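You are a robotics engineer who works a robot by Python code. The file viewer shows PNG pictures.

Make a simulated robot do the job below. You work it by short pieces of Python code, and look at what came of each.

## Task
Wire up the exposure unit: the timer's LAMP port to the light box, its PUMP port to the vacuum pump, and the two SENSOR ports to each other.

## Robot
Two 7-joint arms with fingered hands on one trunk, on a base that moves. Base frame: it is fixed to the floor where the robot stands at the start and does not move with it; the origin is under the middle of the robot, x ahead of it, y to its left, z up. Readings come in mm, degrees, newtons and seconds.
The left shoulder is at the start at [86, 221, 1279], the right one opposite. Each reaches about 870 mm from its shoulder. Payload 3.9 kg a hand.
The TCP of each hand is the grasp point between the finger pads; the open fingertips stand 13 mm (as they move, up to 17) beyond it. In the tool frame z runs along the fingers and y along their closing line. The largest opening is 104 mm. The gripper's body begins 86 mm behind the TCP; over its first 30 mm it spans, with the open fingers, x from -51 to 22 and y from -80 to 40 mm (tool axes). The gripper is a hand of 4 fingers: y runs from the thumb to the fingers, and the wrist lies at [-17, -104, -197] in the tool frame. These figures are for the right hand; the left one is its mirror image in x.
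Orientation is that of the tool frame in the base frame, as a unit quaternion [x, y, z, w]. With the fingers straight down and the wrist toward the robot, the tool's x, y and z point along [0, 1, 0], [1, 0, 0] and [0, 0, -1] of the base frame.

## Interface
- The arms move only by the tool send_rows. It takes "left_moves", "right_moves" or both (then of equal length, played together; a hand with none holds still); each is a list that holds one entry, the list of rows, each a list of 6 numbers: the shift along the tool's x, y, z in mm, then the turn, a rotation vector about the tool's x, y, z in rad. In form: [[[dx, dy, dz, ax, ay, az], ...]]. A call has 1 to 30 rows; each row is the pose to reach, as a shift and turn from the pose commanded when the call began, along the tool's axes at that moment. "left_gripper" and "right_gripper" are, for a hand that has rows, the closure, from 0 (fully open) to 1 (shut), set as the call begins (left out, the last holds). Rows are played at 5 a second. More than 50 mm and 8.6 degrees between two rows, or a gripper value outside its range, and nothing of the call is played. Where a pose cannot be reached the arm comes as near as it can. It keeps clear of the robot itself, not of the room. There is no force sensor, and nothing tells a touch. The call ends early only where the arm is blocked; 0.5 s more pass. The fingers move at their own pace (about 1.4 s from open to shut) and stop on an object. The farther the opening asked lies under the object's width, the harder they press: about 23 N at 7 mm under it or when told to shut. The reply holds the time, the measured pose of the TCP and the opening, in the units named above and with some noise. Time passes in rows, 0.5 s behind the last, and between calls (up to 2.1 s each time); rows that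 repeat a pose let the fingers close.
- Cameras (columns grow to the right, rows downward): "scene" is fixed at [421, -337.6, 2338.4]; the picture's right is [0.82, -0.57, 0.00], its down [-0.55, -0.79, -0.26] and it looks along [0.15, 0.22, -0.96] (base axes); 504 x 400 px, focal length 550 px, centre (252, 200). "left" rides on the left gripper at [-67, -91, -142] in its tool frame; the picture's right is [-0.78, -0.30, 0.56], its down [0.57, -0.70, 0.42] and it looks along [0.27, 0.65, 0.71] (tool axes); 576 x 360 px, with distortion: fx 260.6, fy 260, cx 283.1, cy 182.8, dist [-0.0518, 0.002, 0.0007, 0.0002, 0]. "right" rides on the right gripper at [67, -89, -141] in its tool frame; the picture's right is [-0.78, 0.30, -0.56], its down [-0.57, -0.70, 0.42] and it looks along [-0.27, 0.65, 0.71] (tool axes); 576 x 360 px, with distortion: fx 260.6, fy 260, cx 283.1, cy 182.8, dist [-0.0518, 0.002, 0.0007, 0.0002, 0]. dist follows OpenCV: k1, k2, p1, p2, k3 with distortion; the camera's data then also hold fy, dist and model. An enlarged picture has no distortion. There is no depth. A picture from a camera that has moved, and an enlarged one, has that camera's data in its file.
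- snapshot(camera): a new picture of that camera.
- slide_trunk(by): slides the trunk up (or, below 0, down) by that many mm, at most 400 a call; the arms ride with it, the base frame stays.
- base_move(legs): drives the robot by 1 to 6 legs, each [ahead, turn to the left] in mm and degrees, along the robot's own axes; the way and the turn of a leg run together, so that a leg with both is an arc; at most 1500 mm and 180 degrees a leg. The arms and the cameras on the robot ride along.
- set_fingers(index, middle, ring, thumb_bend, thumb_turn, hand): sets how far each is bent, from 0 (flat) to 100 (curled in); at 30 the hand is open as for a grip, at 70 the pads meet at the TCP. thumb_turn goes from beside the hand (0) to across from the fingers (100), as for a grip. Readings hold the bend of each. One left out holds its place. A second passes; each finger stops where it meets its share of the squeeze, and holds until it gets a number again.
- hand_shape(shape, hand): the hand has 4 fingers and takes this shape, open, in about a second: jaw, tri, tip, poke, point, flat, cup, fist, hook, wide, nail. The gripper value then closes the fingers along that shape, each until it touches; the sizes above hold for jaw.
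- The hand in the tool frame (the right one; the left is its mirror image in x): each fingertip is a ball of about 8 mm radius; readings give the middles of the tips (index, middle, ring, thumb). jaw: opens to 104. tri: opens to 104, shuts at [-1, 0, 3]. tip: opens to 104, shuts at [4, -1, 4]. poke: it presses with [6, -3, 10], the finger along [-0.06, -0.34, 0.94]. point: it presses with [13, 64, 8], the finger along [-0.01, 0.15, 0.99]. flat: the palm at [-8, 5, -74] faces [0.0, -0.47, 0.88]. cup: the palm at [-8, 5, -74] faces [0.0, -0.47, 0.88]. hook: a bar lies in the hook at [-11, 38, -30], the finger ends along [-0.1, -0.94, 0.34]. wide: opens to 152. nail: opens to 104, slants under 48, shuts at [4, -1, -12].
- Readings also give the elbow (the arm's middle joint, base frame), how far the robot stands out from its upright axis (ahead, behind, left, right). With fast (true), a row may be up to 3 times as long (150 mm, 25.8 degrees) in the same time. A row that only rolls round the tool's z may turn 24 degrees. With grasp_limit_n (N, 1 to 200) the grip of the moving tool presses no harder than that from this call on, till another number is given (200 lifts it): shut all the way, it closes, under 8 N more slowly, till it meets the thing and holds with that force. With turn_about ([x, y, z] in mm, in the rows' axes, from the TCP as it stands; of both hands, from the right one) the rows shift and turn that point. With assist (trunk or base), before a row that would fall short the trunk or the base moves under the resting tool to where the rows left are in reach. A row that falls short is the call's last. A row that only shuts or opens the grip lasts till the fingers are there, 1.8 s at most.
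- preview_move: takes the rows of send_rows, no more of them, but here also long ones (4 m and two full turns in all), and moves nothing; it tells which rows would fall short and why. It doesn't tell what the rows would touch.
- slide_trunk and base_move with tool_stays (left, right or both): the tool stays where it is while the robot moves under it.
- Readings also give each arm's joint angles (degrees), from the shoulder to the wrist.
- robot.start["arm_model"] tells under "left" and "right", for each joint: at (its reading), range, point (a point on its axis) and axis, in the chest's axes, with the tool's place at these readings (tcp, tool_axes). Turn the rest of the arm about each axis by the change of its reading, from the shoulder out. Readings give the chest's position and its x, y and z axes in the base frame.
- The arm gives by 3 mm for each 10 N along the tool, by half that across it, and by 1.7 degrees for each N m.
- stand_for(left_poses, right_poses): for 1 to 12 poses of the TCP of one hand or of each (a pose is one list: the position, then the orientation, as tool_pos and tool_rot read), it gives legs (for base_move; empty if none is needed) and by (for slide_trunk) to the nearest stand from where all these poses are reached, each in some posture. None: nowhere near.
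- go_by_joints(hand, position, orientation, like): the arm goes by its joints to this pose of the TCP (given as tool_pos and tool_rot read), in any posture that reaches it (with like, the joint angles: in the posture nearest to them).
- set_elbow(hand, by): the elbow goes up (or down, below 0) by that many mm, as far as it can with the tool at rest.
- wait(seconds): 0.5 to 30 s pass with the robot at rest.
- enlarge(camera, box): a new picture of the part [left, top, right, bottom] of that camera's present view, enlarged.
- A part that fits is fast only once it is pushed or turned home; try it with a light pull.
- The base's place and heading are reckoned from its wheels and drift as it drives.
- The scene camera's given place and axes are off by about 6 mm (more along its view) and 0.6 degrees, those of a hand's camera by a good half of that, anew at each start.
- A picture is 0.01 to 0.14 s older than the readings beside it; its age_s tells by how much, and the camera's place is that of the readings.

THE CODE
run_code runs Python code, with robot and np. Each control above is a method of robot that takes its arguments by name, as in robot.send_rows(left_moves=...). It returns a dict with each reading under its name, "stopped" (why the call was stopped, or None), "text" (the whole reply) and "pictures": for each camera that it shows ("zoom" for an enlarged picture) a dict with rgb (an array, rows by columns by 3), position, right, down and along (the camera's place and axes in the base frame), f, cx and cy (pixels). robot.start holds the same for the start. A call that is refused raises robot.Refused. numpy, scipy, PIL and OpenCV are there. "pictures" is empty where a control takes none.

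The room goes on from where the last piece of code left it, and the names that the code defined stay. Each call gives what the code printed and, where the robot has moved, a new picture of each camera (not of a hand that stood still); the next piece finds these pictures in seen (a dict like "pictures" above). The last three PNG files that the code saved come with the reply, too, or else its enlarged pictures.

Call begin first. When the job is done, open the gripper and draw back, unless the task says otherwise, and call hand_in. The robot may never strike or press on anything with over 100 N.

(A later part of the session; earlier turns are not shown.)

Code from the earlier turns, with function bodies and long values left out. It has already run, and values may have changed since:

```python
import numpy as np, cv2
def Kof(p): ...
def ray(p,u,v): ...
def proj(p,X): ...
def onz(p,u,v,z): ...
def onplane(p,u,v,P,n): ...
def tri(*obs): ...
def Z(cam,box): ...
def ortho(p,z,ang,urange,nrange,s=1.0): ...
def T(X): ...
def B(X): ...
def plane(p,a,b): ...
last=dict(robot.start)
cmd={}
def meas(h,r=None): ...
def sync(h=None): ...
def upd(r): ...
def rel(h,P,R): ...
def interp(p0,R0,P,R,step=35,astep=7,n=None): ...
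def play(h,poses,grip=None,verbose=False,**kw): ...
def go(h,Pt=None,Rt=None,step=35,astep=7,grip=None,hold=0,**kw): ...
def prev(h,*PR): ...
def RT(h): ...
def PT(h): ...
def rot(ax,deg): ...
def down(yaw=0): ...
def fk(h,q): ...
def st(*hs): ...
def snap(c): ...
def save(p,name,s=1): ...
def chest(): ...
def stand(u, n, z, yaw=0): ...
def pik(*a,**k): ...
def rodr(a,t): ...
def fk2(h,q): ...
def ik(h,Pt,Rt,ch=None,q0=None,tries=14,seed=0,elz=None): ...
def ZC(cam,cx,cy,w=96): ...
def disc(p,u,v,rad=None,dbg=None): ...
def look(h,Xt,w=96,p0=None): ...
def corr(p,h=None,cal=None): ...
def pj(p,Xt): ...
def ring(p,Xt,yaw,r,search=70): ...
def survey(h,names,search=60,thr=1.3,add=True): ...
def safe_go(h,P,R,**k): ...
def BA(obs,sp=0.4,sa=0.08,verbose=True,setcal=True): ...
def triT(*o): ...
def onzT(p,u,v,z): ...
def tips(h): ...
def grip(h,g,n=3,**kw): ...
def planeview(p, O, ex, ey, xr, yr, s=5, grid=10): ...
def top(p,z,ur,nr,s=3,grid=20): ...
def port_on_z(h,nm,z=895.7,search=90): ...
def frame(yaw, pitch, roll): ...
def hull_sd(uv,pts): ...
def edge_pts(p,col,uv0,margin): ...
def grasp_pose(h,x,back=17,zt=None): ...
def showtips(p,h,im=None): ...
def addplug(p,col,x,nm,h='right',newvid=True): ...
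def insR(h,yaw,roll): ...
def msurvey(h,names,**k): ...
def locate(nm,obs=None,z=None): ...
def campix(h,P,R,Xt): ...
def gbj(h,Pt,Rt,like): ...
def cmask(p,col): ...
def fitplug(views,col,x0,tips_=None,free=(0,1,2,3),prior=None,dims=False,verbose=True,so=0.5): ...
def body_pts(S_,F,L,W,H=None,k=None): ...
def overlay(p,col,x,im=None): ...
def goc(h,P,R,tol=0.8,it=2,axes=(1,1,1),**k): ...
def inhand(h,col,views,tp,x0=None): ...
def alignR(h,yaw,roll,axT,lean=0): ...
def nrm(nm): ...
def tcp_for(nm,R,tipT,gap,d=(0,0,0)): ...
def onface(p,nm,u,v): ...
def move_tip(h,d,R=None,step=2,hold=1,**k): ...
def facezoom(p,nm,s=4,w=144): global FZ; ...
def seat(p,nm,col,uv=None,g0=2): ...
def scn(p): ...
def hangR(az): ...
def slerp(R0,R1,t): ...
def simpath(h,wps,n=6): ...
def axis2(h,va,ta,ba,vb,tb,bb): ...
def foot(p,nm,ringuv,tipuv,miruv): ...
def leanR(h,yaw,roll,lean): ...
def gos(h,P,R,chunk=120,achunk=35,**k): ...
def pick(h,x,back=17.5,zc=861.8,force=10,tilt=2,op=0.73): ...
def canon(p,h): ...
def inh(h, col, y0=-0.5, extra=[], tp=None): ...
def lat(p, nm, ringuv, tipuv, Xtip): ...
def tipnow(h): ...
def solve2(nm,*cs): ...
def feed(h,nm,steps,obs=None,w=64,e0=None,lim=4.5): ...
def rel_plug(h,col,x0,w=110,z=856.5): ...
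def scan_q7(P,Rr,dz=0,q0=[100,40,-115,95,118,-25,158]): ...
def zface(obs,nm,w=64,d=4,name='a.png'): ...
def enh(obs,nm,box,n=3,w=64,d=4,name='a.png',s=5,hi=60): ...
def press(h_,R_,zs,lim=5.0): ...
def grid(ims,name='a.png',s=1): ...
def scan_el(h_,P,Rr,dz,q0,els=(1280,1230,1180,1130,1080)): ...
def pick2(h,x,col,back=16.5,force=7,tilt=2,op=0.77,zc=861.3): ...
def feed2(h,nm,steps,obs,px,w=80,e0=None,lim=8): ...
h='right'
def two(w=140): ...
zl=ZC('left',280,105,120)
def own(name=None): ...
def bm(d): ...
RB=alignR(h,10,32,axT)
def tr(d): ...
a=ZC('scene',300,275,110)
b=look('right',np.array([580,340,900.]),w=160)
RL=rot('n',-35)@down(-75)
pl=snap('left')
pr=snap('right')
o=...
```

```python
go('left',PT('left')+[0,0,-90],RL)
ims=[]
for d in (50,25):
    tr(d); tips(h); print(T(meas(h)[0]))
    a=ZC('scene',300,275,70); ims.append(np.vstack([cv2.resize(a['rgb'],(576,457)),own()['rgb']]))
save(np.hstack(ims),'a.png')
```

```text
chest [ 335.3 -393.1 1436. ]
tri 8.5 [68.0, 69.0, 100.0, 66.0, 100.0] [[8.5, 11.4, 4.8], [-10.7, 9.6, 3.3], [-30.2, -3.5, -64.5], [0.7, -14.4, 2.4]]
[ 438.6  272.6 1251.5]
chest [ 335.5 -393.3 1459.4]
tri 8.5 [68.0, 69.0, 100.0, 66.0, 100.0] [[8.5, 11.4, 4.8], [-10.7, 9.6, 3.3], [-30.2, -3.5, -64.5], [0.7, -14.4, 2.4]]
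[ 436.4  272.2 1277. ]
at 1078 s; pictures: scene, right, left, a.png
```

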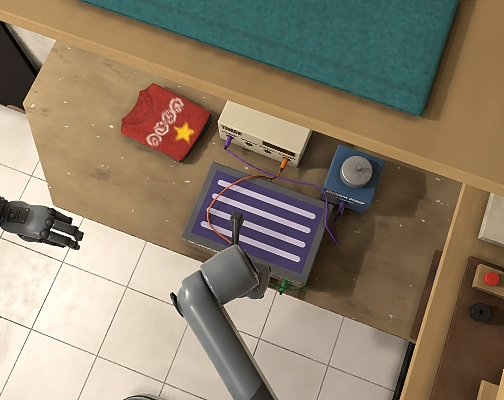

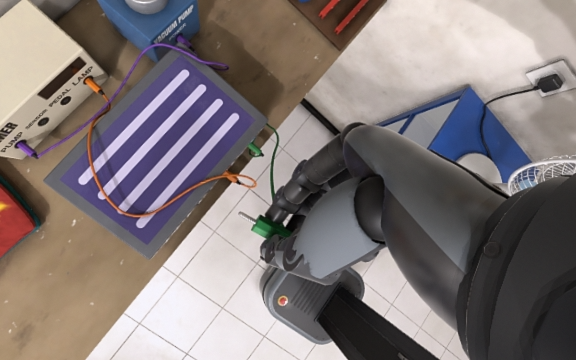

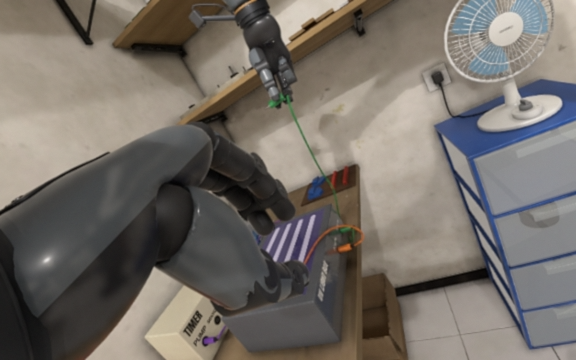

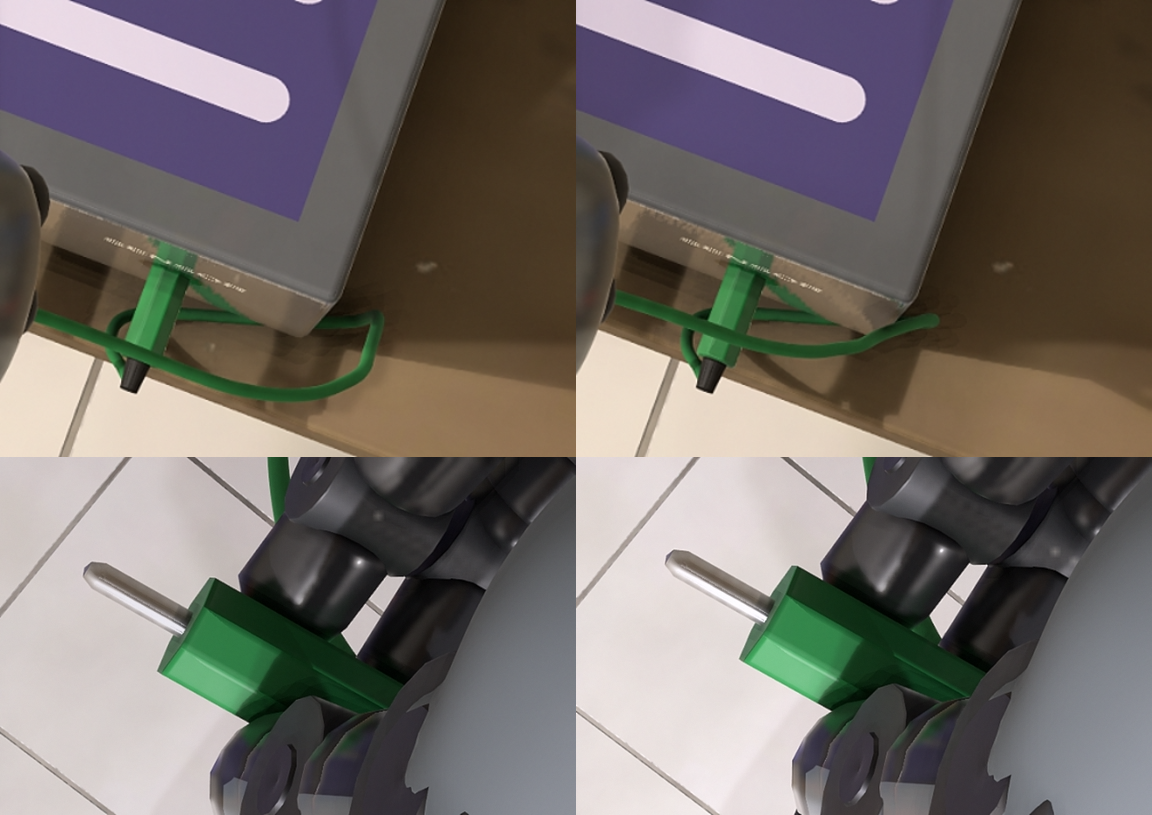

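```python
ims=[]
def rec():
    tips(h); print(T(meas(h)[0]))
    a=ZC('scene',300,275,70); ims.append(np.vstack([cv2.resize(a['rgb'],(576,457)),own()['rgb']]))
bm(-60); rec()
tr(12); rec()
save(np.hstack(ims),'a.png')
```

```text
dt 1.6 chest [ 338.5 -463.6 1459.4] fwd [-0.0266, 0.9996, 0.0056]
tri 8.4 [68.0, 67.0, 100.0, 66.0, 100.0] [[8.5, 11.4, 4.8], [-11.0, 12.0, 3.9], [-30.2, -3.5, -64.5], [-0.7, -14.0, 3.0]]
[ 440.4  204.8 1280.9]
chest [ 337.7 -454.5 1468.6]
tri 8.3 [68.0, 66.0, 100.0, 66.0, 100.0] [[8.5, 11.4, 4.8], [-11.0, 12.0, 3.9], [-30.2, -3.5, -64.5], [-0.6, -12.6, 3.2]]
[ 440.3  211.5 1288.5]
at 1082 s; pictures: scene, right, left, a.png
```

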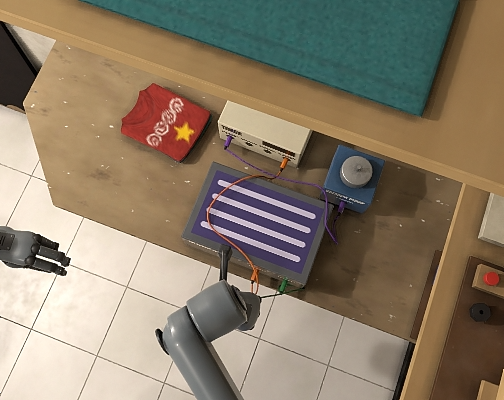

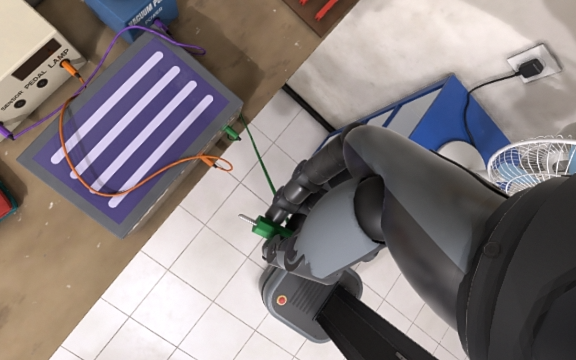

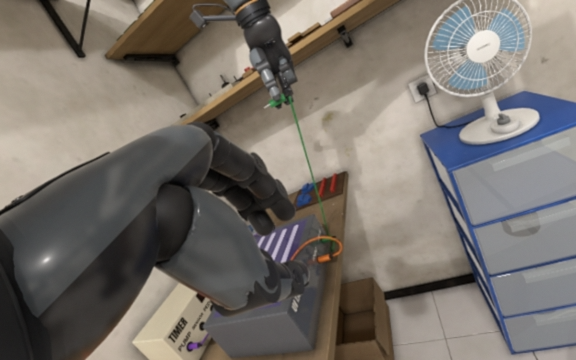

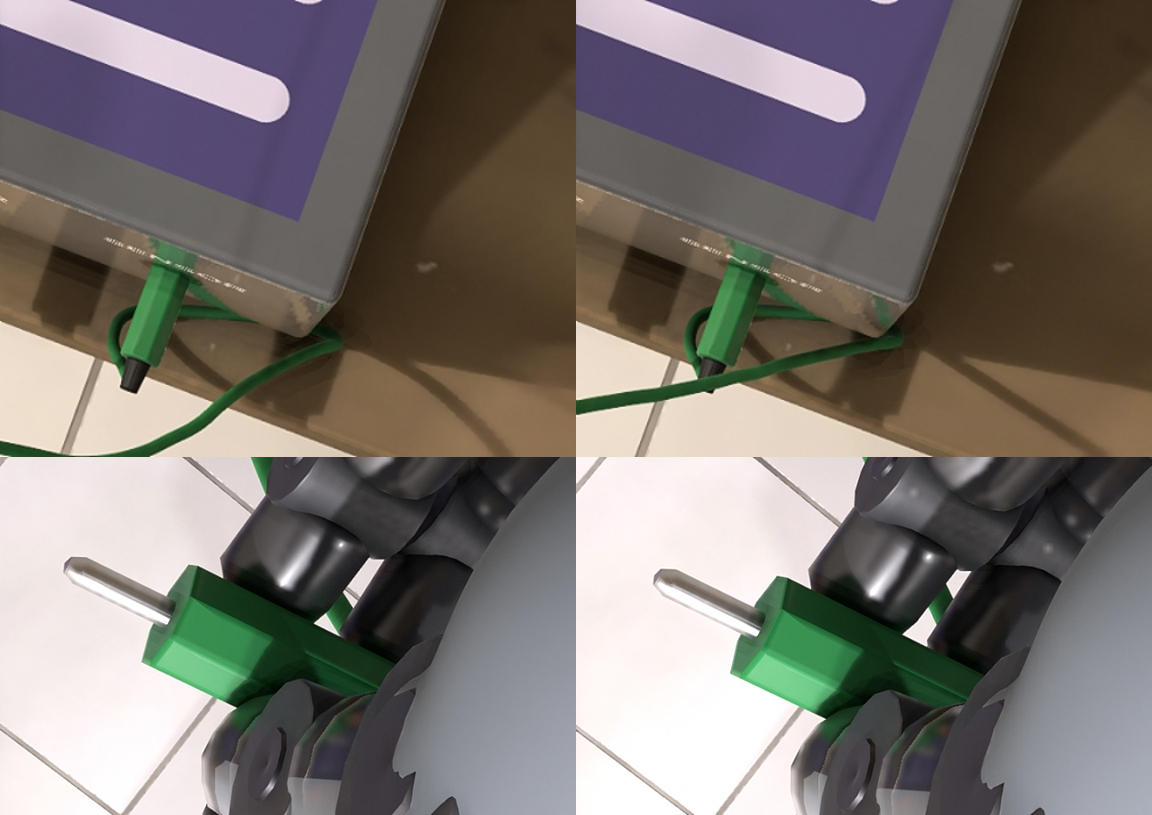

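```python
tr(-40)
Xc=np.array([595,342,855.])
def campos(hh,P,R):
    o=np.array([-67,-91,-142.]); return np.array(P)+R@o
for P,R in [((400,200,900),rot('u',25)@down(-35)),((430,190,880),rot('u',35)@down(-25)),((450,180,880),rot('u',35)@down(-15))]:
    print(P,campos('left',P,R),campix('left',np.array(P,float),R,Xc),scan_el('left',np.array(P,float),R,0,last['left_joint angles'],els=(1250,)))
st()
```

```text
chest [ 337.  -457.6 1432.5]
(400, 200, 900) [402.7  37.6 981. ] (array([336.,  95.]), array([403.,  39., 981.])) []
(430, 190, 880) [452.3  17.8 932.8] (array([352., 107.]), array([453.,  19., 933.])) ['m7 e[226, -204, 1236] q[42, -15, -44, 22, 97, 25, -77]']
(450, 180, 880) [491.2  12.3 936. ] (array([365., 114.]), array([491.,  13., 936.])) []
left tcp [  89.4  147.  1165.2] err [-7.8  1.2 -4.6] aerr 0.5 w 28.0 elbow [ -99.9 -201.7 1344.5] wrist [-110.5  135.8 1266.2] q [44.1, 57.3, -37.2, 64.5, 140.3, -74.7, -77.3]
right tcp [ 440.   210.3 1249.9] err [4.9 0.6 0.3] aerr 0.5 w 8.4 elbow [ 667.1 -100.6 1395.4] wrist [ 460.1  176.7 1470.2] q [68.4, 41.8, -50.7, 83.7, 70.5, -102.6, 135.8]
chest [ 337.  -457.6 1432.5] t 1083.0
at 1083 s; pictures: scene, right, left
```

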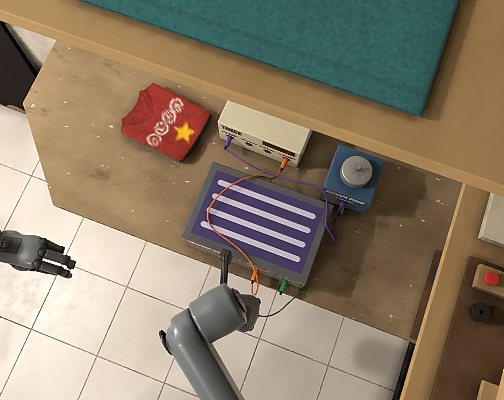

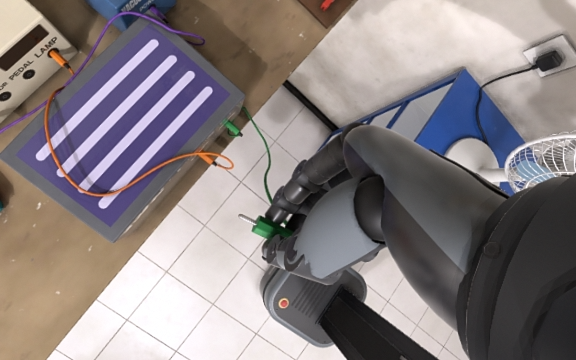

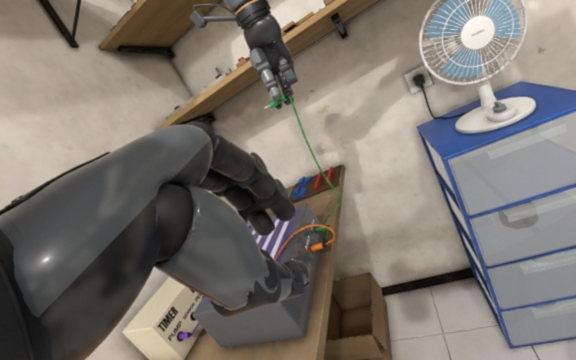

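```python
tr(-130)
RLv=rot('u',40)@down(-25)
simpath('left',[([200,140,1000],rot('u',20)@down(-45)),([400,190,880],RLv)])
print(campix('left',np.array([400,190,880.]),RLv,Xc)); st(h)
```

```text
chest [ 337.1 -456.6 1301. ]
[ 200  140 1000] m 30 [ 20.  44. -34. 114.  34. -49.   1.] elbow [ -73. -276. 1107.] wrist [ 114.   15. 1163.]
[400 190 880] m 34 [ 30.  11. -59.  61. -60. -33.  88.] elbow [  94. -226. 1059.] wrist [341.  -3. 974.]
(array([374.,  95.]), array([423.,  15., 918.]))
right tcp [ 439.4  211.6 1121.2] err [4.9 0.6 0.3] aerr 0.5 w 8.4 elbow [ 668.5  -98.8 1264.9] wrist [ 459.9  177.6 1339.5] q [68.4, 41.7, -50.5, 83.7, 70.4, -102.8, 135.8]
chest [ 337.1 -456.6 1301. ] t 1085.2
at 1085 s; pictures: scene, right, left
```

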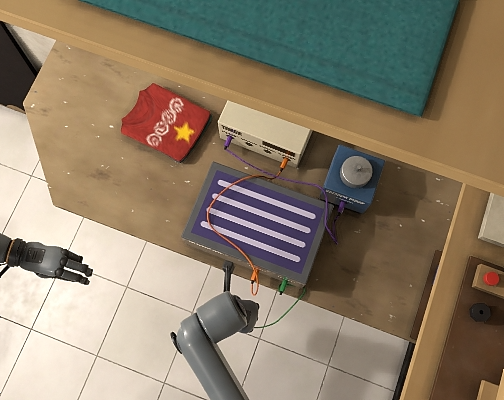

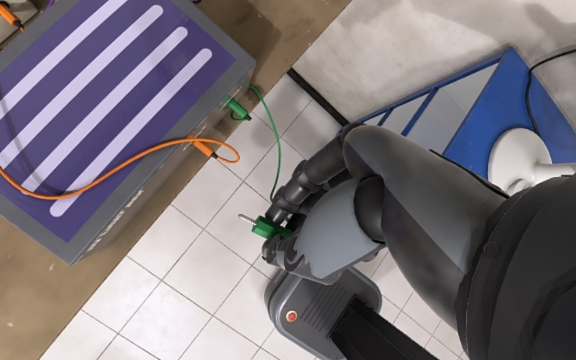

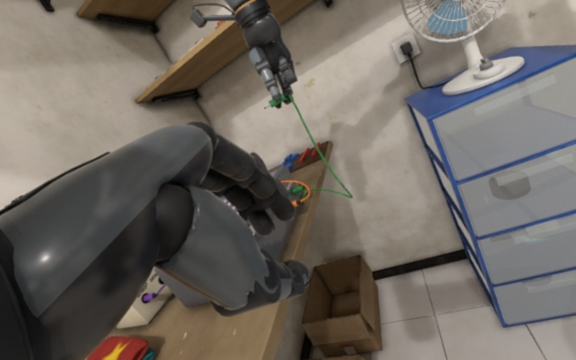

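```python
go('left',[200,140,1000],rot('u',20)@down(-45)); go('left',[400,180,860],RLv); st('left')
z=look('left',Xc+[-15,0,10],w=90); 
im=z['rgb'].astype(np.float32); im=np.clip((im/np.percentile(im,97))**0.8*255,0,255).astype(np.uint8); save(im,'a.png',2)
```

```text
left tcp [391.7 179.5 854. ] err [-8.3 -0.5 -6. ] aerr 0.4 w 28.0 elbow [ 113.3 -264.1 1039.6] wrist [331.7 -13.2 950.6] q [21.4, 4.9, -46.2, 58.1, -77.0, -24.8, 88.8]
chest [ 338.6 -455.8 1301.2] t 1090.1
at 1090 s; pictures: scene, left, a.png
```

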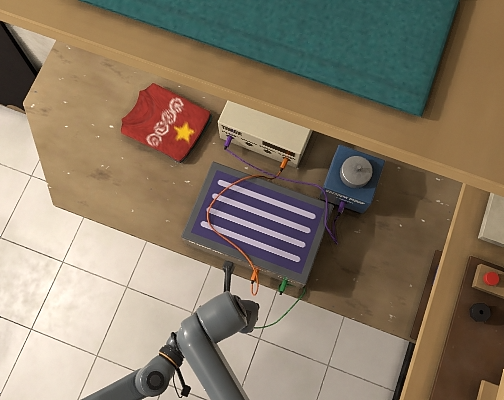

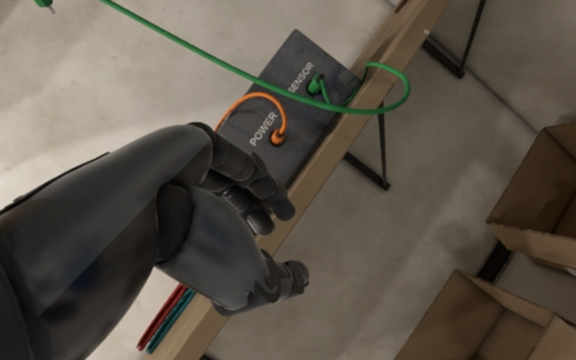

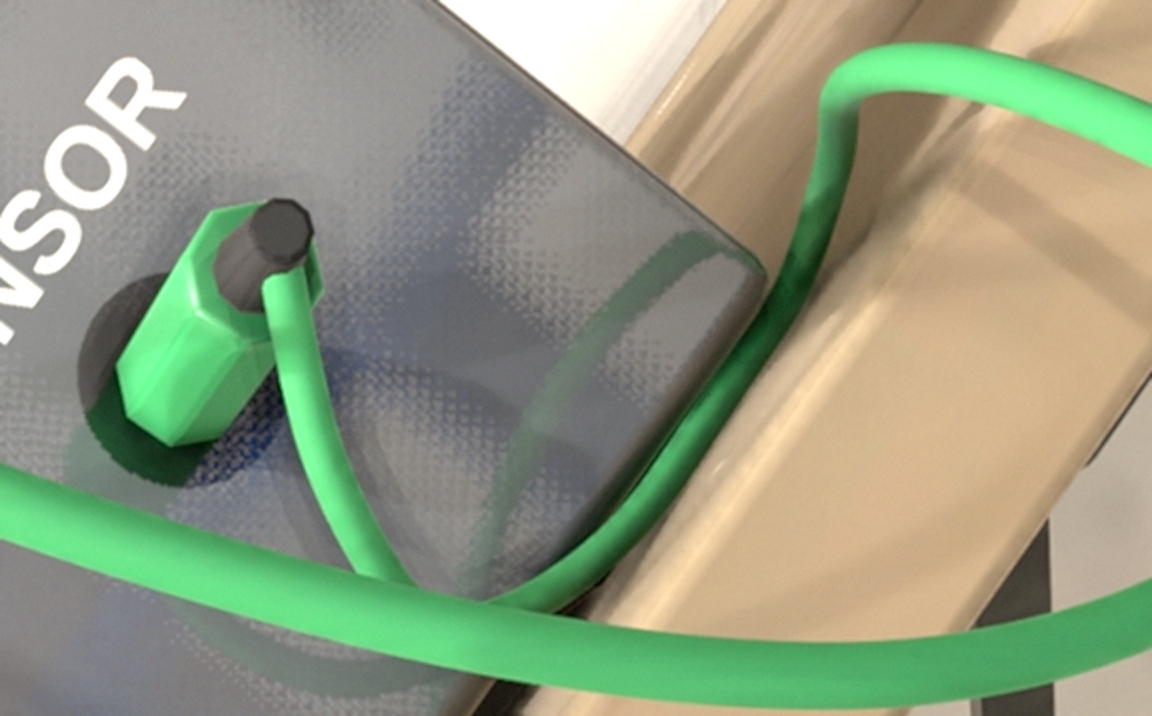

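```python
pl=snap('left'); pr=snap('right'); pl['cam']='left'; pr['cam']='right'
def gmask(im):
    f=im.astype(float); return (f[...,1]>1.25*f[...,0]+4)&(f[...,1]>1.15*f[...,2])&(f[...,1]>35)
ml=gmask(pl['rgb']); mr=gmask(pr['rgb']); ps=snap('scene'); zs=ZC('scene',280,305,90); ms=gmask(zs['rgb'])
save(np.vstack([ml,mr]).astype(np.uint8)*255,'a.png'); save(zs,'b.png',2)
pcl=corr(pl,'left'); pcr=corr(pr,'right')
from scipy.ndimage import distance_transform_edt as edt
dr=edt(~mr); ds=edt(~ms)
for uv in [(372,65),(385,67),(398,73),(407,85),(405,98),(392,108),(370,112),(340,109),(300,98),(250,77),(200,52),(150,26)]:
    o,d=ray(pcl,*uv); d=d/np.linalg.norm(d); ts=np.arange(150,450,1.0); X=o+ts[:,None]*d
    q=proj(pcr,X); ok=(q[:,0]>0)&(q[:,0]<575)&(q[:,1]>0)&(q[:,1]<359); c=np.full(len(ts),99.); c[ok]=dr[q[ok,1].round().astype(int),q[ok,0].round().astype(int)]
    q2=proj(corr(zs),X); ok=(q2[:,0]>0)&(q2[:,0]<503)&(q2[:,1]>0)&(q2[:,1]<ms.shape[0]-1); c2=np.full(len(ts),99.); c2[ok]=ds[q2[ok,1].round().astype(int),q2[ok,0].round().astype(int)]
    i=np.argmin(c+np.minimum(c2,30)/5); print(uv,T(X[i]),c[i].round(1),c2[i].round(1))
```

```text
(372, 65) [563.1 242.2 865.5] 0.0 21.3
(385, 67) [564.3 234.  855.7] 0.0 34.4
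(398, 73) [566.2 231.4 843.3] 0.0 40.8
(407, 85) [550.9 213.7 835.2] 0.0 45.5
(405, 98) [533.8 202.3 833.9] 0.0 44.3
(392, 108) [582.5 314.7 805. ] 0.0 0.0
(370, 112) [582.4 359.9 814.6] 1.4 14.1
(340, 109) [555.6 351.9 852.5] 0.0 0.0
(300, 98) [479.  194.1 899.6] 0.0 58.2
(250, 77) [470.3 197.3 936.9] 0.0 74.1
(200, 52) [450.3 146.7 952.8] 0.0 99.0
(150, 26) [448.8 159.2 988.5] 0.0 99.0
at 1090 s; pictures: a.png, b.png
```

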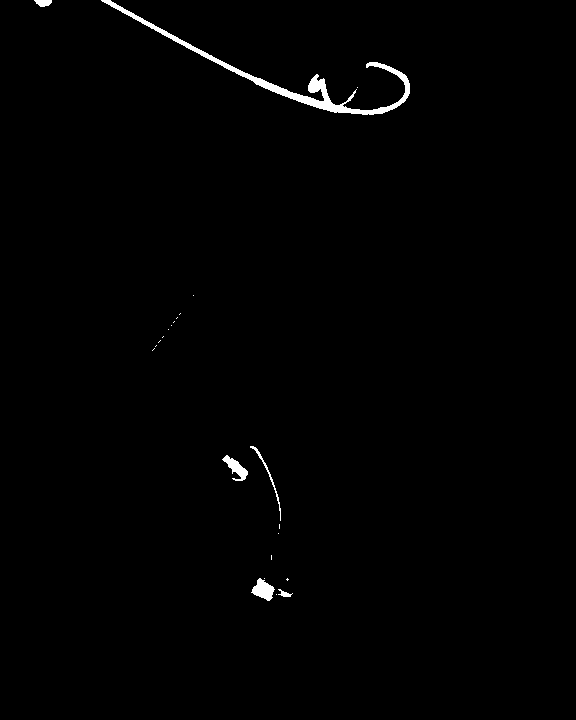

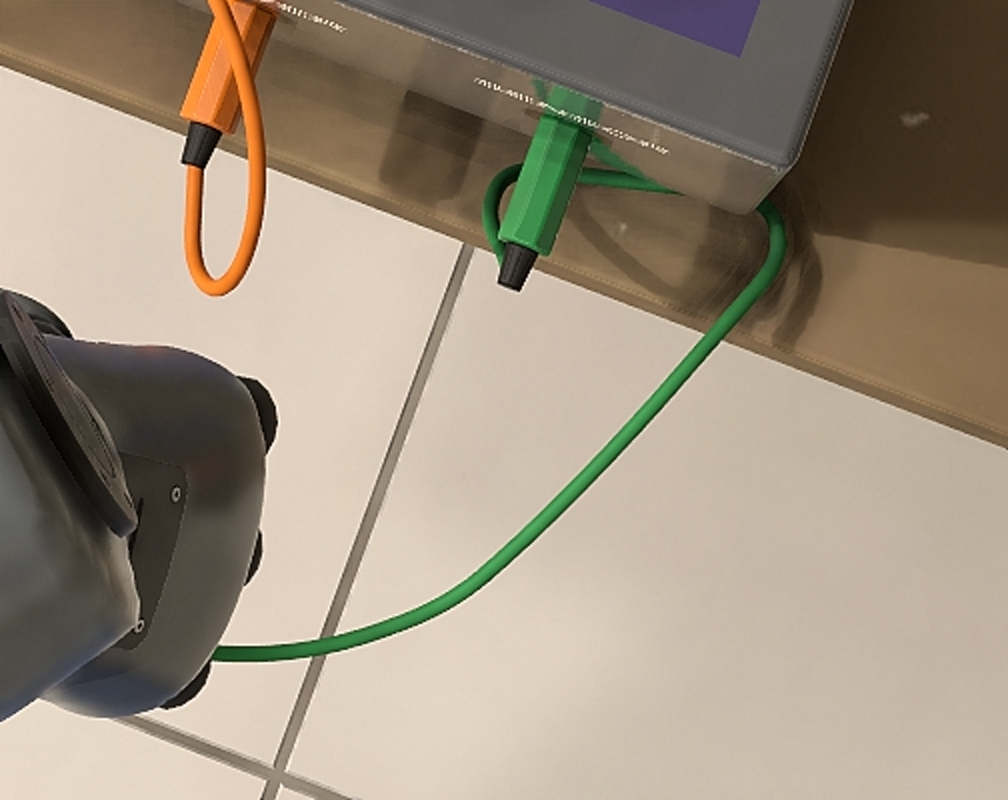

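```python
pl1=pl; ml1=ml
go('left',PT('left')+[-50,-20,70],RLv,hold=2); st('left')
pl2=snap('left'); pl2['cam']='left'; ml2=gmask(pl2['rgb']); d2=edt(~ml2); pc1=corr(pl1,'left'); pc2=corr(pl2,'left')
C3=[]
for uv in [(372,65),(385,67),(398,73),(407,85),(405,98),(392,108),(370,112),(340,109),(300,98),(250,77),(200,52),(150,26)]:
    o,d=ray(pc1,*uv); d=d/np.linalg.norm(d); ts=np.arange(150,400,1.0); X=o+ts[:,None]*d
    q=proj(pc2,X); ok=(q[:,0]>0)&(q[:,0]<575)&(q[:,1]>0)&(q[:,1]<359); c=np.full(len(ts),99.); c[ok]=d2[q[ok,1].round().astype(int),q[ok,0].round().astype(int)]
    idx=np.where(c<0.5)[0]; gs=np.split(idx,np.where(np.diff(idx)>3)[0]+1) if len(idx) else []
    print(uv,[np.round(T(X[int(g.mean())])).tolist() for g in gs])
save(np.vstack([pl1['rgb'],pl2['rgb']]),'a.png',2)
```

```text
left tcp [341.5 158.7 923.5] err [-8.5 -1.3 -6.5] aerr 0.4 w 28.0 elbow [  50.4 -286.6 1034.6] wrist [ 281.1  -33.9 1019.6] q [16.5, 17.8, -49.4, 84.5, -49.5, -31.9, 64.2]
chest [ 338.5 -455.9 1301.1] t 1091.8
(372, 65) [[523.0, 180.0, 873.0], [578.0, 266.0, 863.0]]
(385, 67) [[546.0, 206.0, 861.0], [593.0, 277.0, 848.0]]
(398, 73) [[582.0, 255.0, 838.0], [616.0, 304.0, 826.0]]
(407, 85) [[556.0, 222.0, 833.0]]
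(405, 98) [[538.0, 209.0, 832.0]]
(392, 108) [[521.0, 204.0, 838.0]]
(370, 112) [[539.0, 269.0, 835.0]]
(340, 109) [[492.0, 197.0, 871.0], [562.0, 367.0, 851.0]]
(300, 98) [[483.0, 204.0, 900.0], [495.0, 240.0, 901.0]]
(250, 77) [[461.0, 165.0, 929.0], [472.0, 204.0, 938.0]]
(200, 52) [[465.0, 204.0, 978.0]]
(150, 26) [[458.0, 200.0, 1014.0]]
at 1092 s; pictures: scene, left, a.png
```

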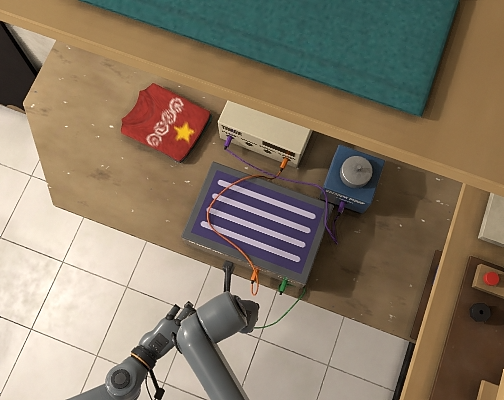

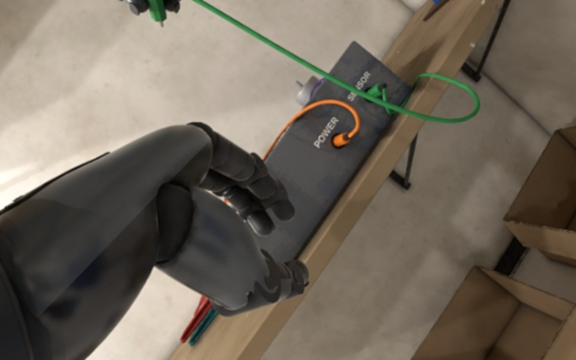

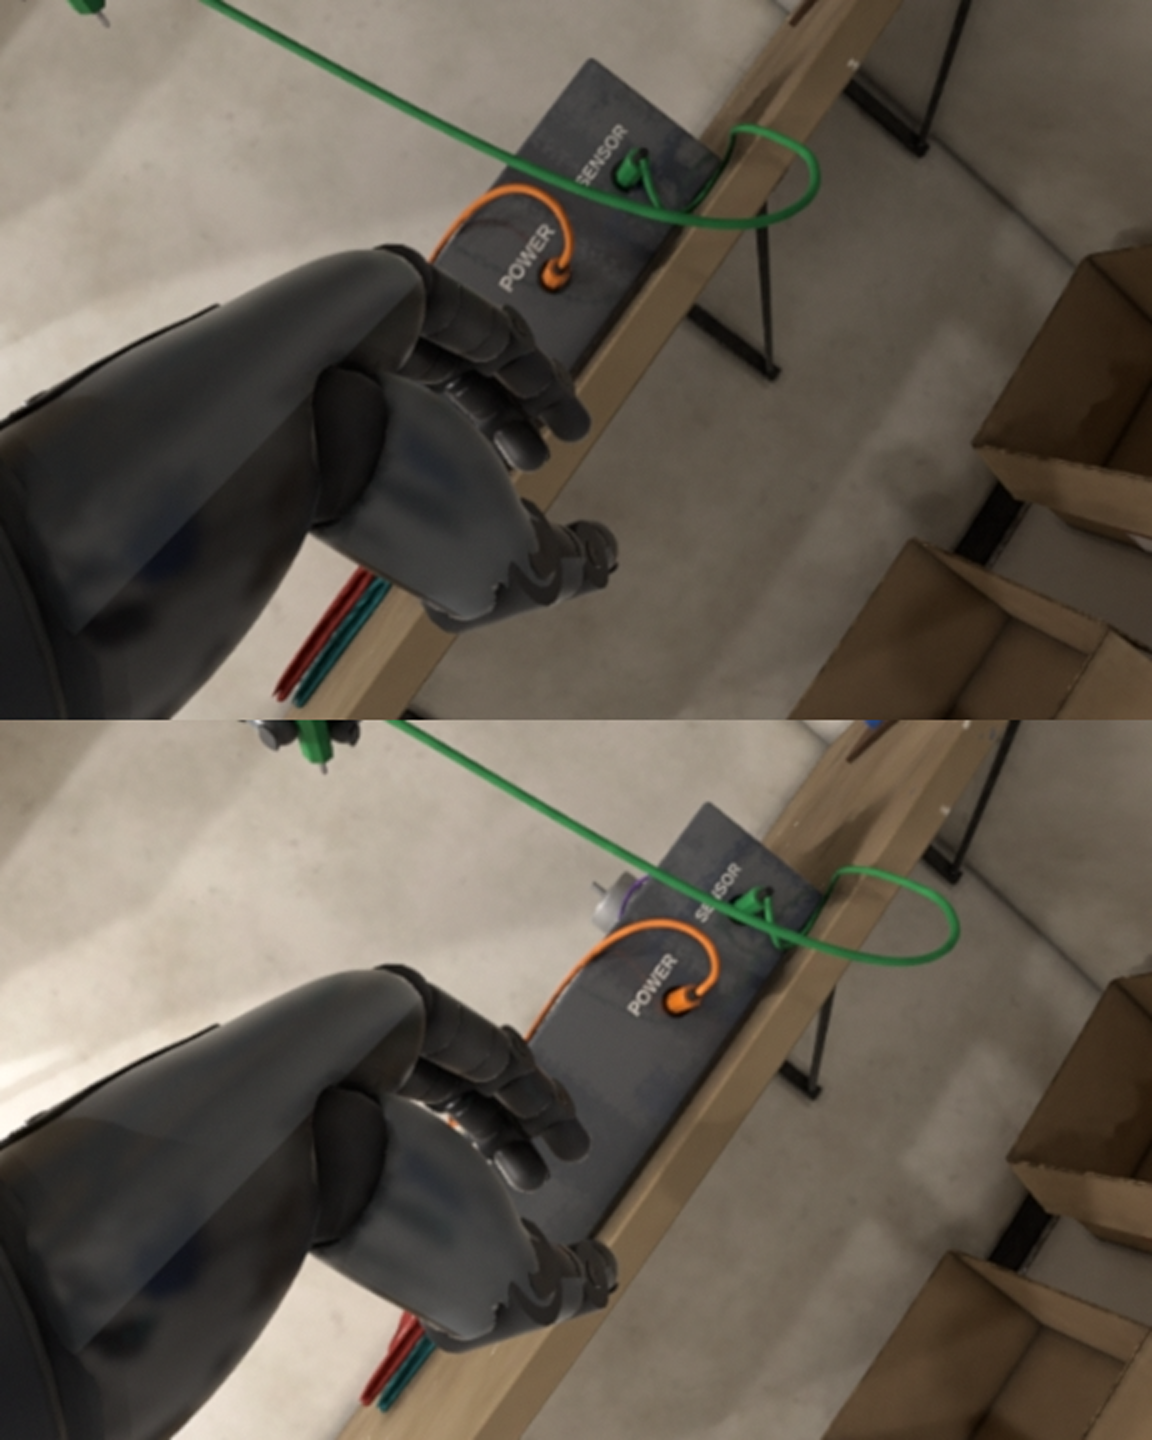

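```python
go('left',PT('left')+[0,-70,0],RLv)
p0={k:meas(k) for k in ('left','right')}
r=upd(robot.base_move(legs=[[100,0]],tool_stays='right')); print(r['text'][:300])
sync(); st(); tips(h)
Xp=np.array([527,205,835.])
simpath('left',[(Xp-RLv@np.array([0,0,60]),RLv),(Xp,RLv),(Xp+[0,-70,10],RLv)])
save(ZC('scene',280,305,90),'b.png',2)
```

```text
clock: 1095.2
left_tool_pos: [349.6, -169.5, 926.1]
left_tool_rot: [0.61, 0.717, 0.327, 0.089]
left_gripper_width: 28.0
left_shape: tri
left_bend: [59.0, 59.0, 95.0, 60.0, 100.0]
left_fingertips: [[-10.0, 21.9, 4.2], [10.6, 22.6, 4.1], [29.8, -7.5, -54.0], [-0.9, -22.9, 2.7]]
left_joint angles: [7.1
left tcp [337.4 192.7 926.1] err [0. 0. 0.] aerr 0.0 w 28.0 elbow [  26.1 -234.7 1028.6] wrist [ 277.8    1.1 1022.8] q [7.1, 21.2, -52.2, 96.5, -53.6, -36.5, 63.0]
right tcp [ 439.2  215.1 1118.4] err [0. 0. 0.] aerr 0.0 w 8.4 elbow [ 720.2  -36.4 1247. ] wrist [ 460.2  183.  1339.1] q [57.7, 52.3, -45.1, 111.8, 74.2, -107.1, 149.7]
chest [ 335.2 -351.7 1302.8] t 1095.2
tri 8.4 [68.0, 67.0, 100.0, 66.0, 100.0] [[8.5, 11.4, 4.8], [-11.0, 12.0, 3.9], [-30.2, -3.5, -64.5], [-0.2, -14.9, 2.7]]
[527.  166.4 881. ] m 22 [ 29.  -1. -77.  63. -55. -55.  86.] elbow [ 153. -142. 1052.] wrist [468. -27. 975.]
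[527. 205. 835.] m 16 [ 35.  -7. -80.  43. -58. -49. 101.] elbow [ 186. -125. 1070.] wrist [468.  12. 929.]
[527. 135. 845.] m 20 [ 24.  -3. -78.  59. -63. -55.  92.] elbow [ 158. -166. 1041.] wrist [468. -58. 939.]
at 1095 s; pictures: scene, left, b.png
```

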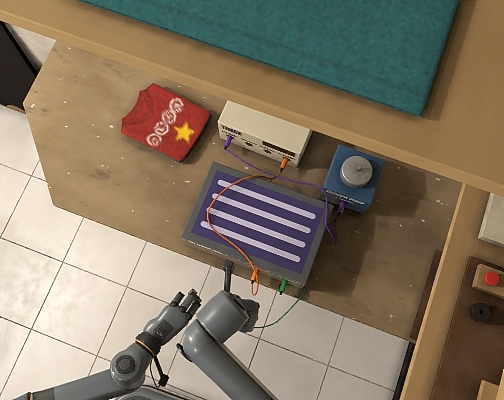

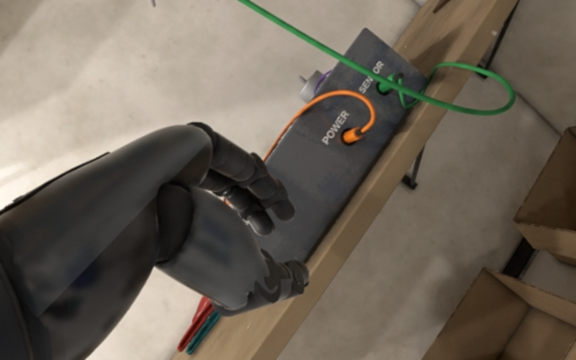

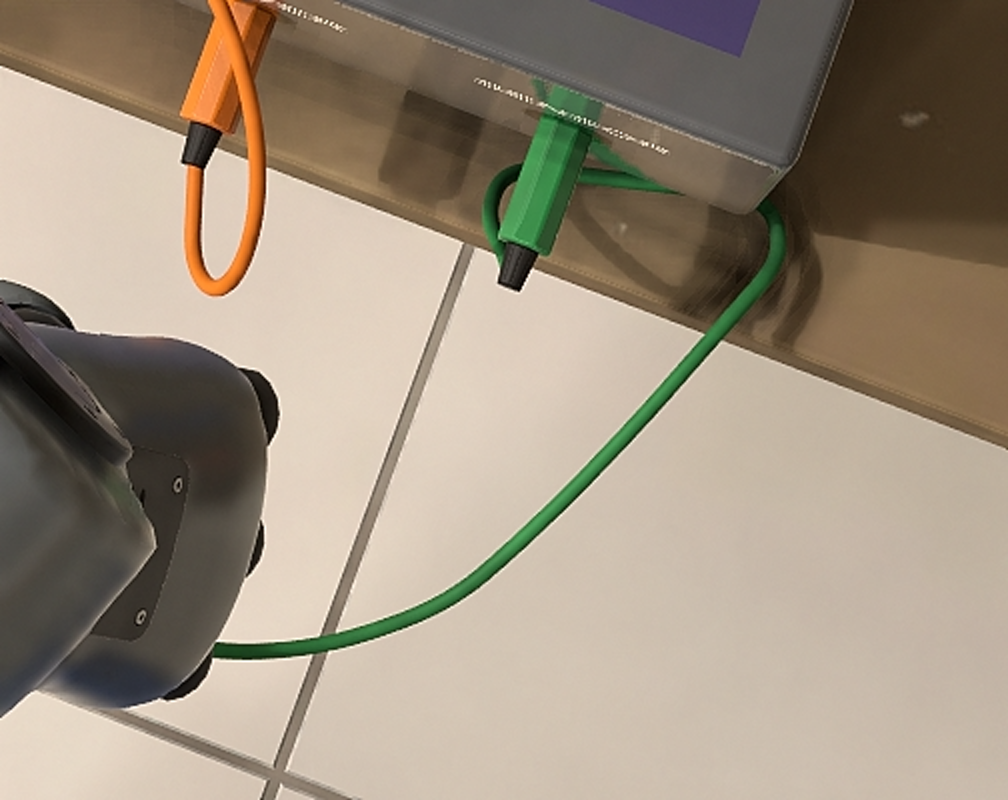

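```python
RP=rot('u',42)@down(-12); Xp=np.array([538,211,832.])
zt=RP@np.array([0,0,1.])
go('left',[345,125,900],RLv); go('left',[520,130,885],RP,grip=0.6); 
go('left',Xp-50*zt,RP,step=15,hold=2); st('left')
pa=snap('left'); pa['cam']='left'
pca=corr(pa,'left'); im=cv2.resize(pa['rgb'],None,fx=2,fy=2,interpolation=cv2.INTER_CUBIC)
for X in [(593,277,848),(582,255,838),(556,222,833),(538,209,832),(521,204,838),(492,197,871),(483,204,900)]:
    q=proj(pca,B(np.array(X,float)+[0,3,-1]))*2; cv2.circle(im,(int(q[0]),int(q[1])),4,(255,0,0),1)
save(im,'a.png')
```

```text
left tcp [538.6 176.3 870.1] err [ 0.6 -1.2  0.9] aerr 0.3 w 41.2 elbow [ 193.3 -104.6 1089.6] wrist [501.4 -28.5 949.4] q [43.8, -7.6, -96.3, 50.7, -38.0, -69.9, 110.9]
chest [ 336.  -353.9 1301.2] t 1100.6
at 1101 s; pictures: scene, left, a.png
```

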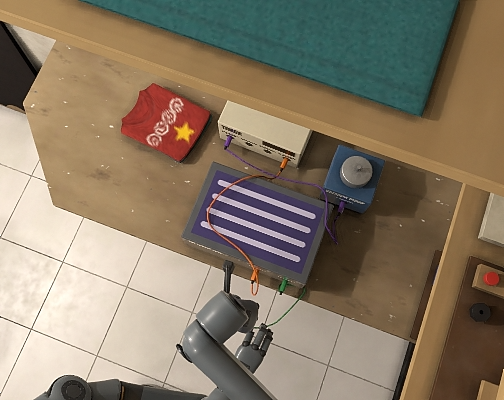

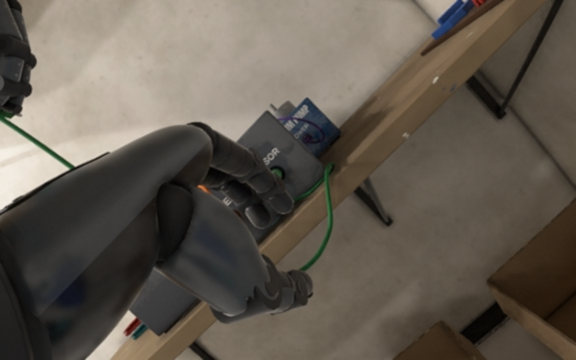

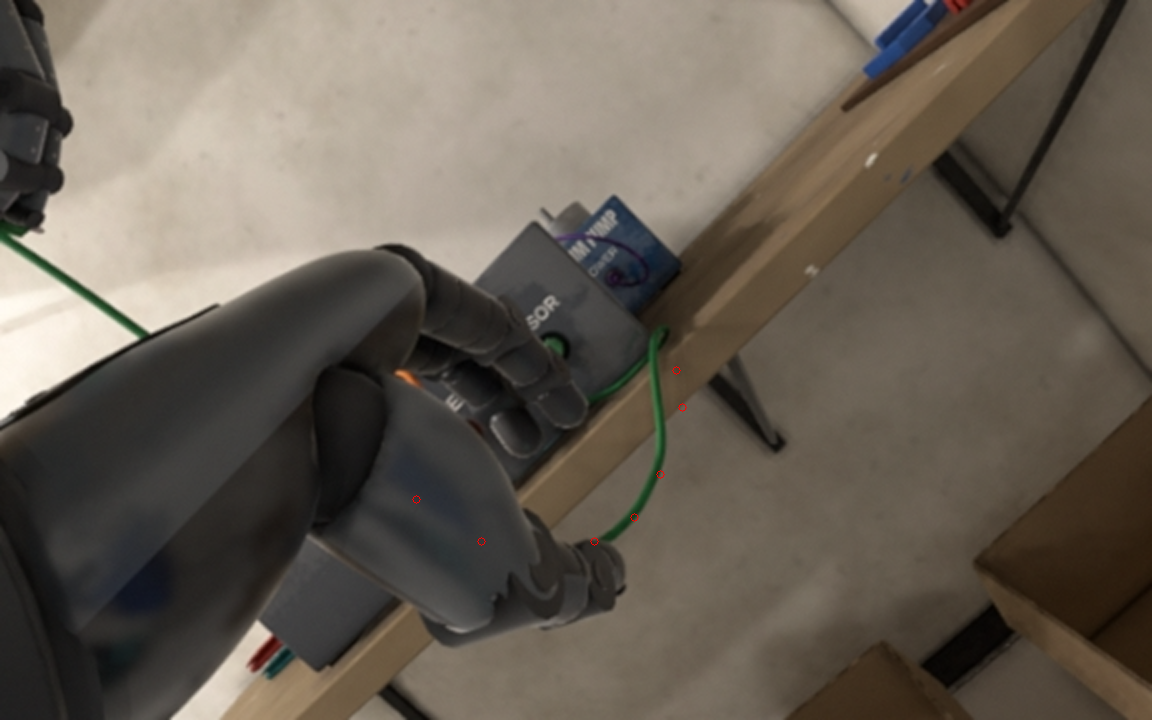

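```python
go('left',Xp-20*zt,RP,step=10,hold=1); pb=snap('left'); pb['cam']='left'
go('left',Xp+[0,1,0]-1*zt,RP,step=8,hold=2); st('left')
pc_=snap('left'); pc_['cam']='left'
zl=look('left',Xp,w=140); zs=ZC('scene',262,330,60)
save(np.hstack([cv2.resize(zl['rgb'],(644,400)),zs['rgb']]),'a.png')
# depth from two views
pcb=corr(pb,'left'); pcc=corr(pc_,'left'); print(proj(pcc,B(Xp)))
```

```text
SHORT left 21.2 0.3
clock: 1102.3
left_tool_pos: [466.8, -334.7, 847.3]
left_tool_rot: [0.52, 0.775, 0.332, 0.135]
left_gripper_width: 41.2
left_shape: tri
left_bend: [54.0, 54.0, 95.0, 55.0, 100.0]
left_fingertips: [[-8.9, 29.6, 4.0], [10.4, 28.2, 4.0], [29.8, -7.5, -54.0], [-0.3, -30.4, 4.0]]
left_joint angles: [47.2, -12.2, -103.7, 39.4, -31.9, -66.0, 118.7]
left_elbow: [37.5, -237.7, 1097.9]
left hand out of reach, approached as far as the arm can: row 1 (row 1: the arm would meet the robot's body; short by 7.0 mm and 0.0 degrees)
right_tool_pos: [423.6, -241.4, 1119.3]
right_tool_rot: [0.899, 0.333, -0.06, -0.278]
right_gripper_width: 8.4
right_shape: tri
right_bend: [68.0, 67.0, 100.0, 66.0, 100.0]
right_fingertips: [[8.5, 11.4, 4.8], [-11.0, 12.0, 3.9], [-30.2, -3.5, -64.5], [-0.2, -14.9, 2.7]]
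right_joint angles: [57.7, 52.2, -45.1, 111.7, 74.2, -107.2, 149.6]
right_elbow: [378.6, -617.2, 1247.8]
left joints allow a turn about the tool's z of: [120.0, 0.0]
trunk travel left (down, up): [-755.0, 185.0]
robot x, y, heading: [-102.7, -478.9, 36.0]
stands out: [633.0, 239.0, 300.0, 470.0]
chest position: [-102.8, -475.0, 1302.2]
chest axes: [[0.8096, 0.587, -0.0002], [-0.587, 0.8096, 0.0001], [0.0002, 0.0, 1.0]]
Traceback (most recent call last):
  File "code295", line 2, in <module>
    go('left',Xp+[0,1,0]-1*zt,RP,step=8,hold=2); st('left')
    ~~^^^^^^^^^^^^^^^^^^^^^^^^^^^^^^^^^^^^^^^^^
  File "code7", line 41, in go
    return play(h,ps,grip,**kw)
  File "code7", line 34, in play
    print('SHORT',h,round(e,1),round(ea,1)); print(r['text']); sync(h); raise RuntimeError('short')
                                                                        ^^^^^^^^^^^^^^^^^^^^^^^^^^^
RuntimeError: short
at 1102 s; pictures: scene, left
```

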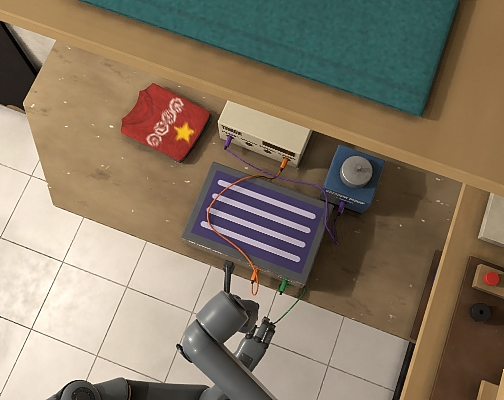

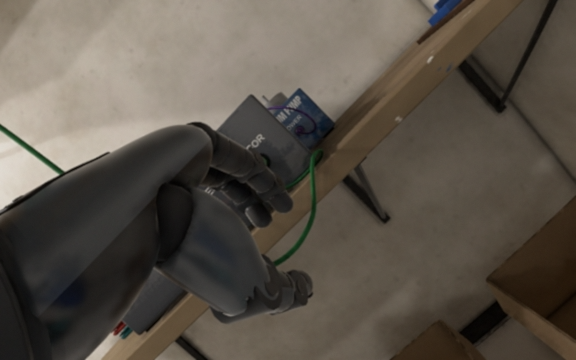

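```python
st('left')
for yw in (-20,-28,-35):
  for pit in (42,35):
    R_=rot('u',pit)@down(yw); print(yw,pit,prev('left',(PT('left'),R_),(np.array([530,209,834.]),R_),(np.array([535,140,845.]),R_)).split('\n')[0])
```

```text
left tcp [539.9 196.1 847.3] err [0. 0. 0.] aerr 0.0 w 41.2 elbow [ 217.3 -103.4 1097.9] wrist [499.6  -8.3 927.2] q [47.2, -12.2, -103.7, 39.4, -31.9, -66.0, 118.7]
chest [ 333.9 -353.2 1302.2] t 1102.3
-20 42 every row is in reach
-20 35 every row is in reach
-28 42 every row is in reach
-28 35 every row is in reach
-35 42 every row is in reach
-35 35 every row is in reach
at 1102 s; pictures: scene
```

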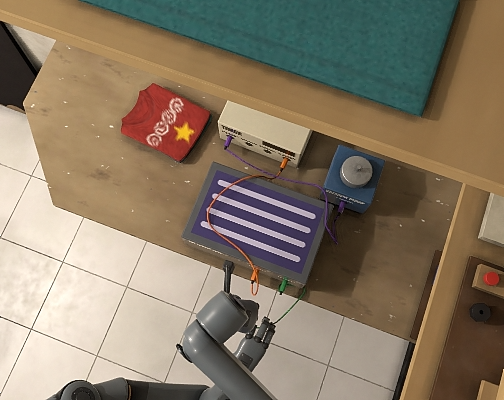

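```python
RP=rot('u',38)@down(-24); zt=RP@np.array([0,0,1.]); Xp=np.array([531,209,834.])
go('left',Xp-22*zt,RP,step=10,astep=5,hold=1); pb=look('left',Xp,w=140)
go('left',Xp-1*zt,RP,step=8,hold=2); st('left')
zl=look('left',Xp,w=140); zs=ZC('scene',262,330,60)
save(np.hstack([np.vstack([pb['rgb'],zl['rgb']]),cv2.resize(zs['rgb'],(902,716))]),'a.png')
print(proj(corr(zl),B(Xp)),proj(corr(pb),B(Xp)))
```

```text
left tcp [530.7 207.2 835.9] err [-0.3 -1.2  1.1] aerr 0.5 w 41.2 elbow [ 190.4  -77.7 1110.8] wrist [474.5  14.4 937.2] q [51.1, -5.9, -104.6, 46.2, -28.6, -57.5, 110.0]
chest [ 335.3 -355.  1303.4] t 1104.3
[289.5 178. ] [288.6 177.3]
at 1104 s; pictures: scene, left, a.png
```

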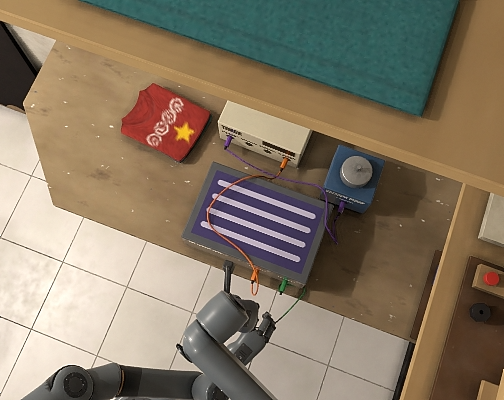

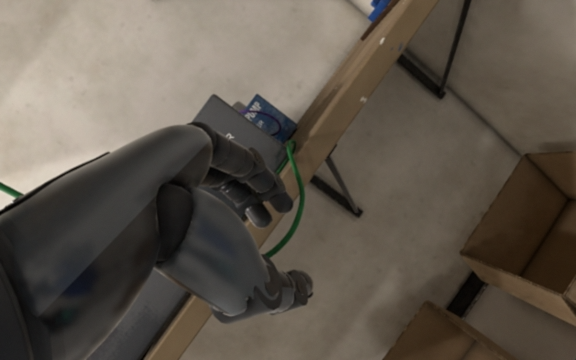

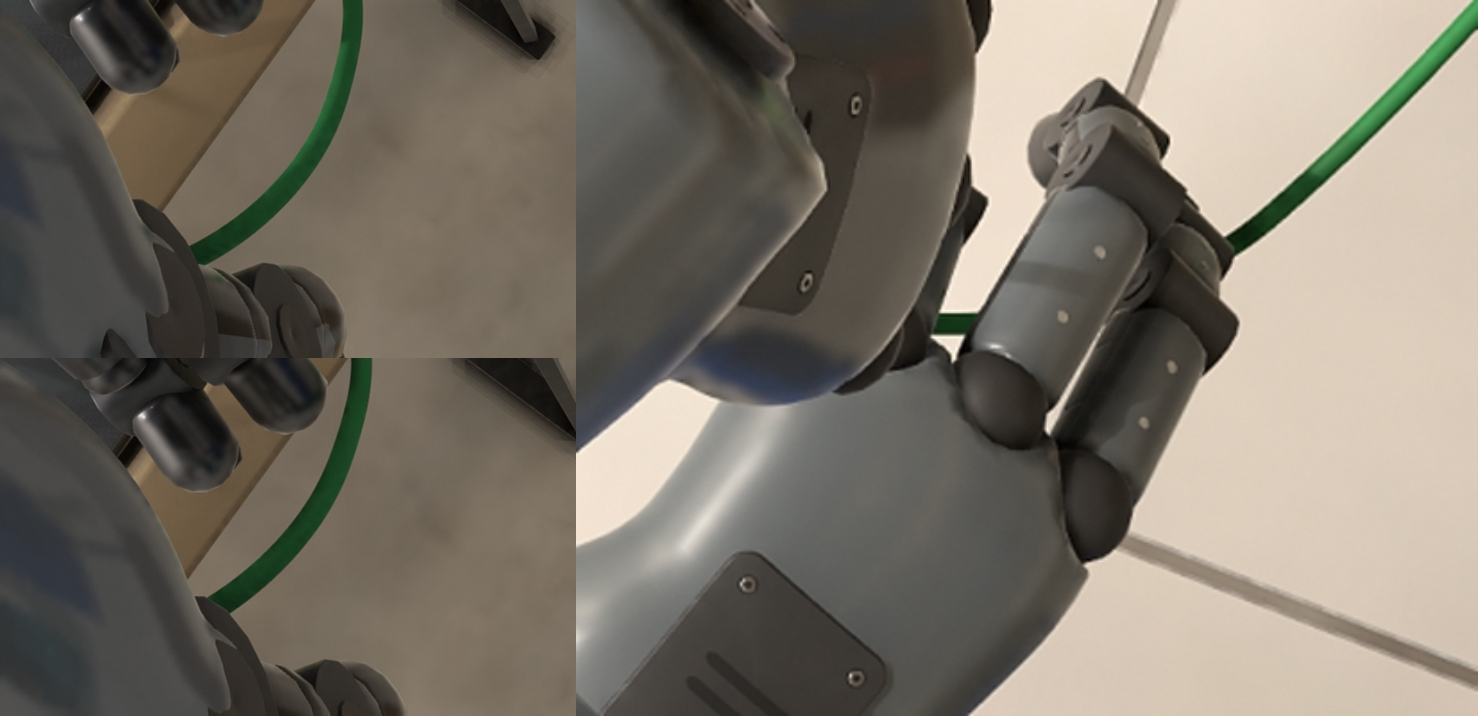

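```python
go('left',Xp+1*zt,RP,step=8,hold=1)
grip('left',1.0,7,grasp_limit_n=12); tips('left')
zl=look('left',Xp,w=140); zs=ZC('scene',280,305,90)
save(np.hstack([np.vstack([own()['rgb'],zl['rgb']]),cv2.resize(zs['rgb'],(902,716))]),'a.png')
```

```text
tri 0.0 [69.0, 72.0, 100.0, 70.0, 100.0] [[-7.5, 3.8, 4.8], [10.8, -1.1, 1.9], [29.7, -6.7, -61.9], [0.8, -6.2, 3.9]]
at 1108 s; pictures: scene, left, a.png
```

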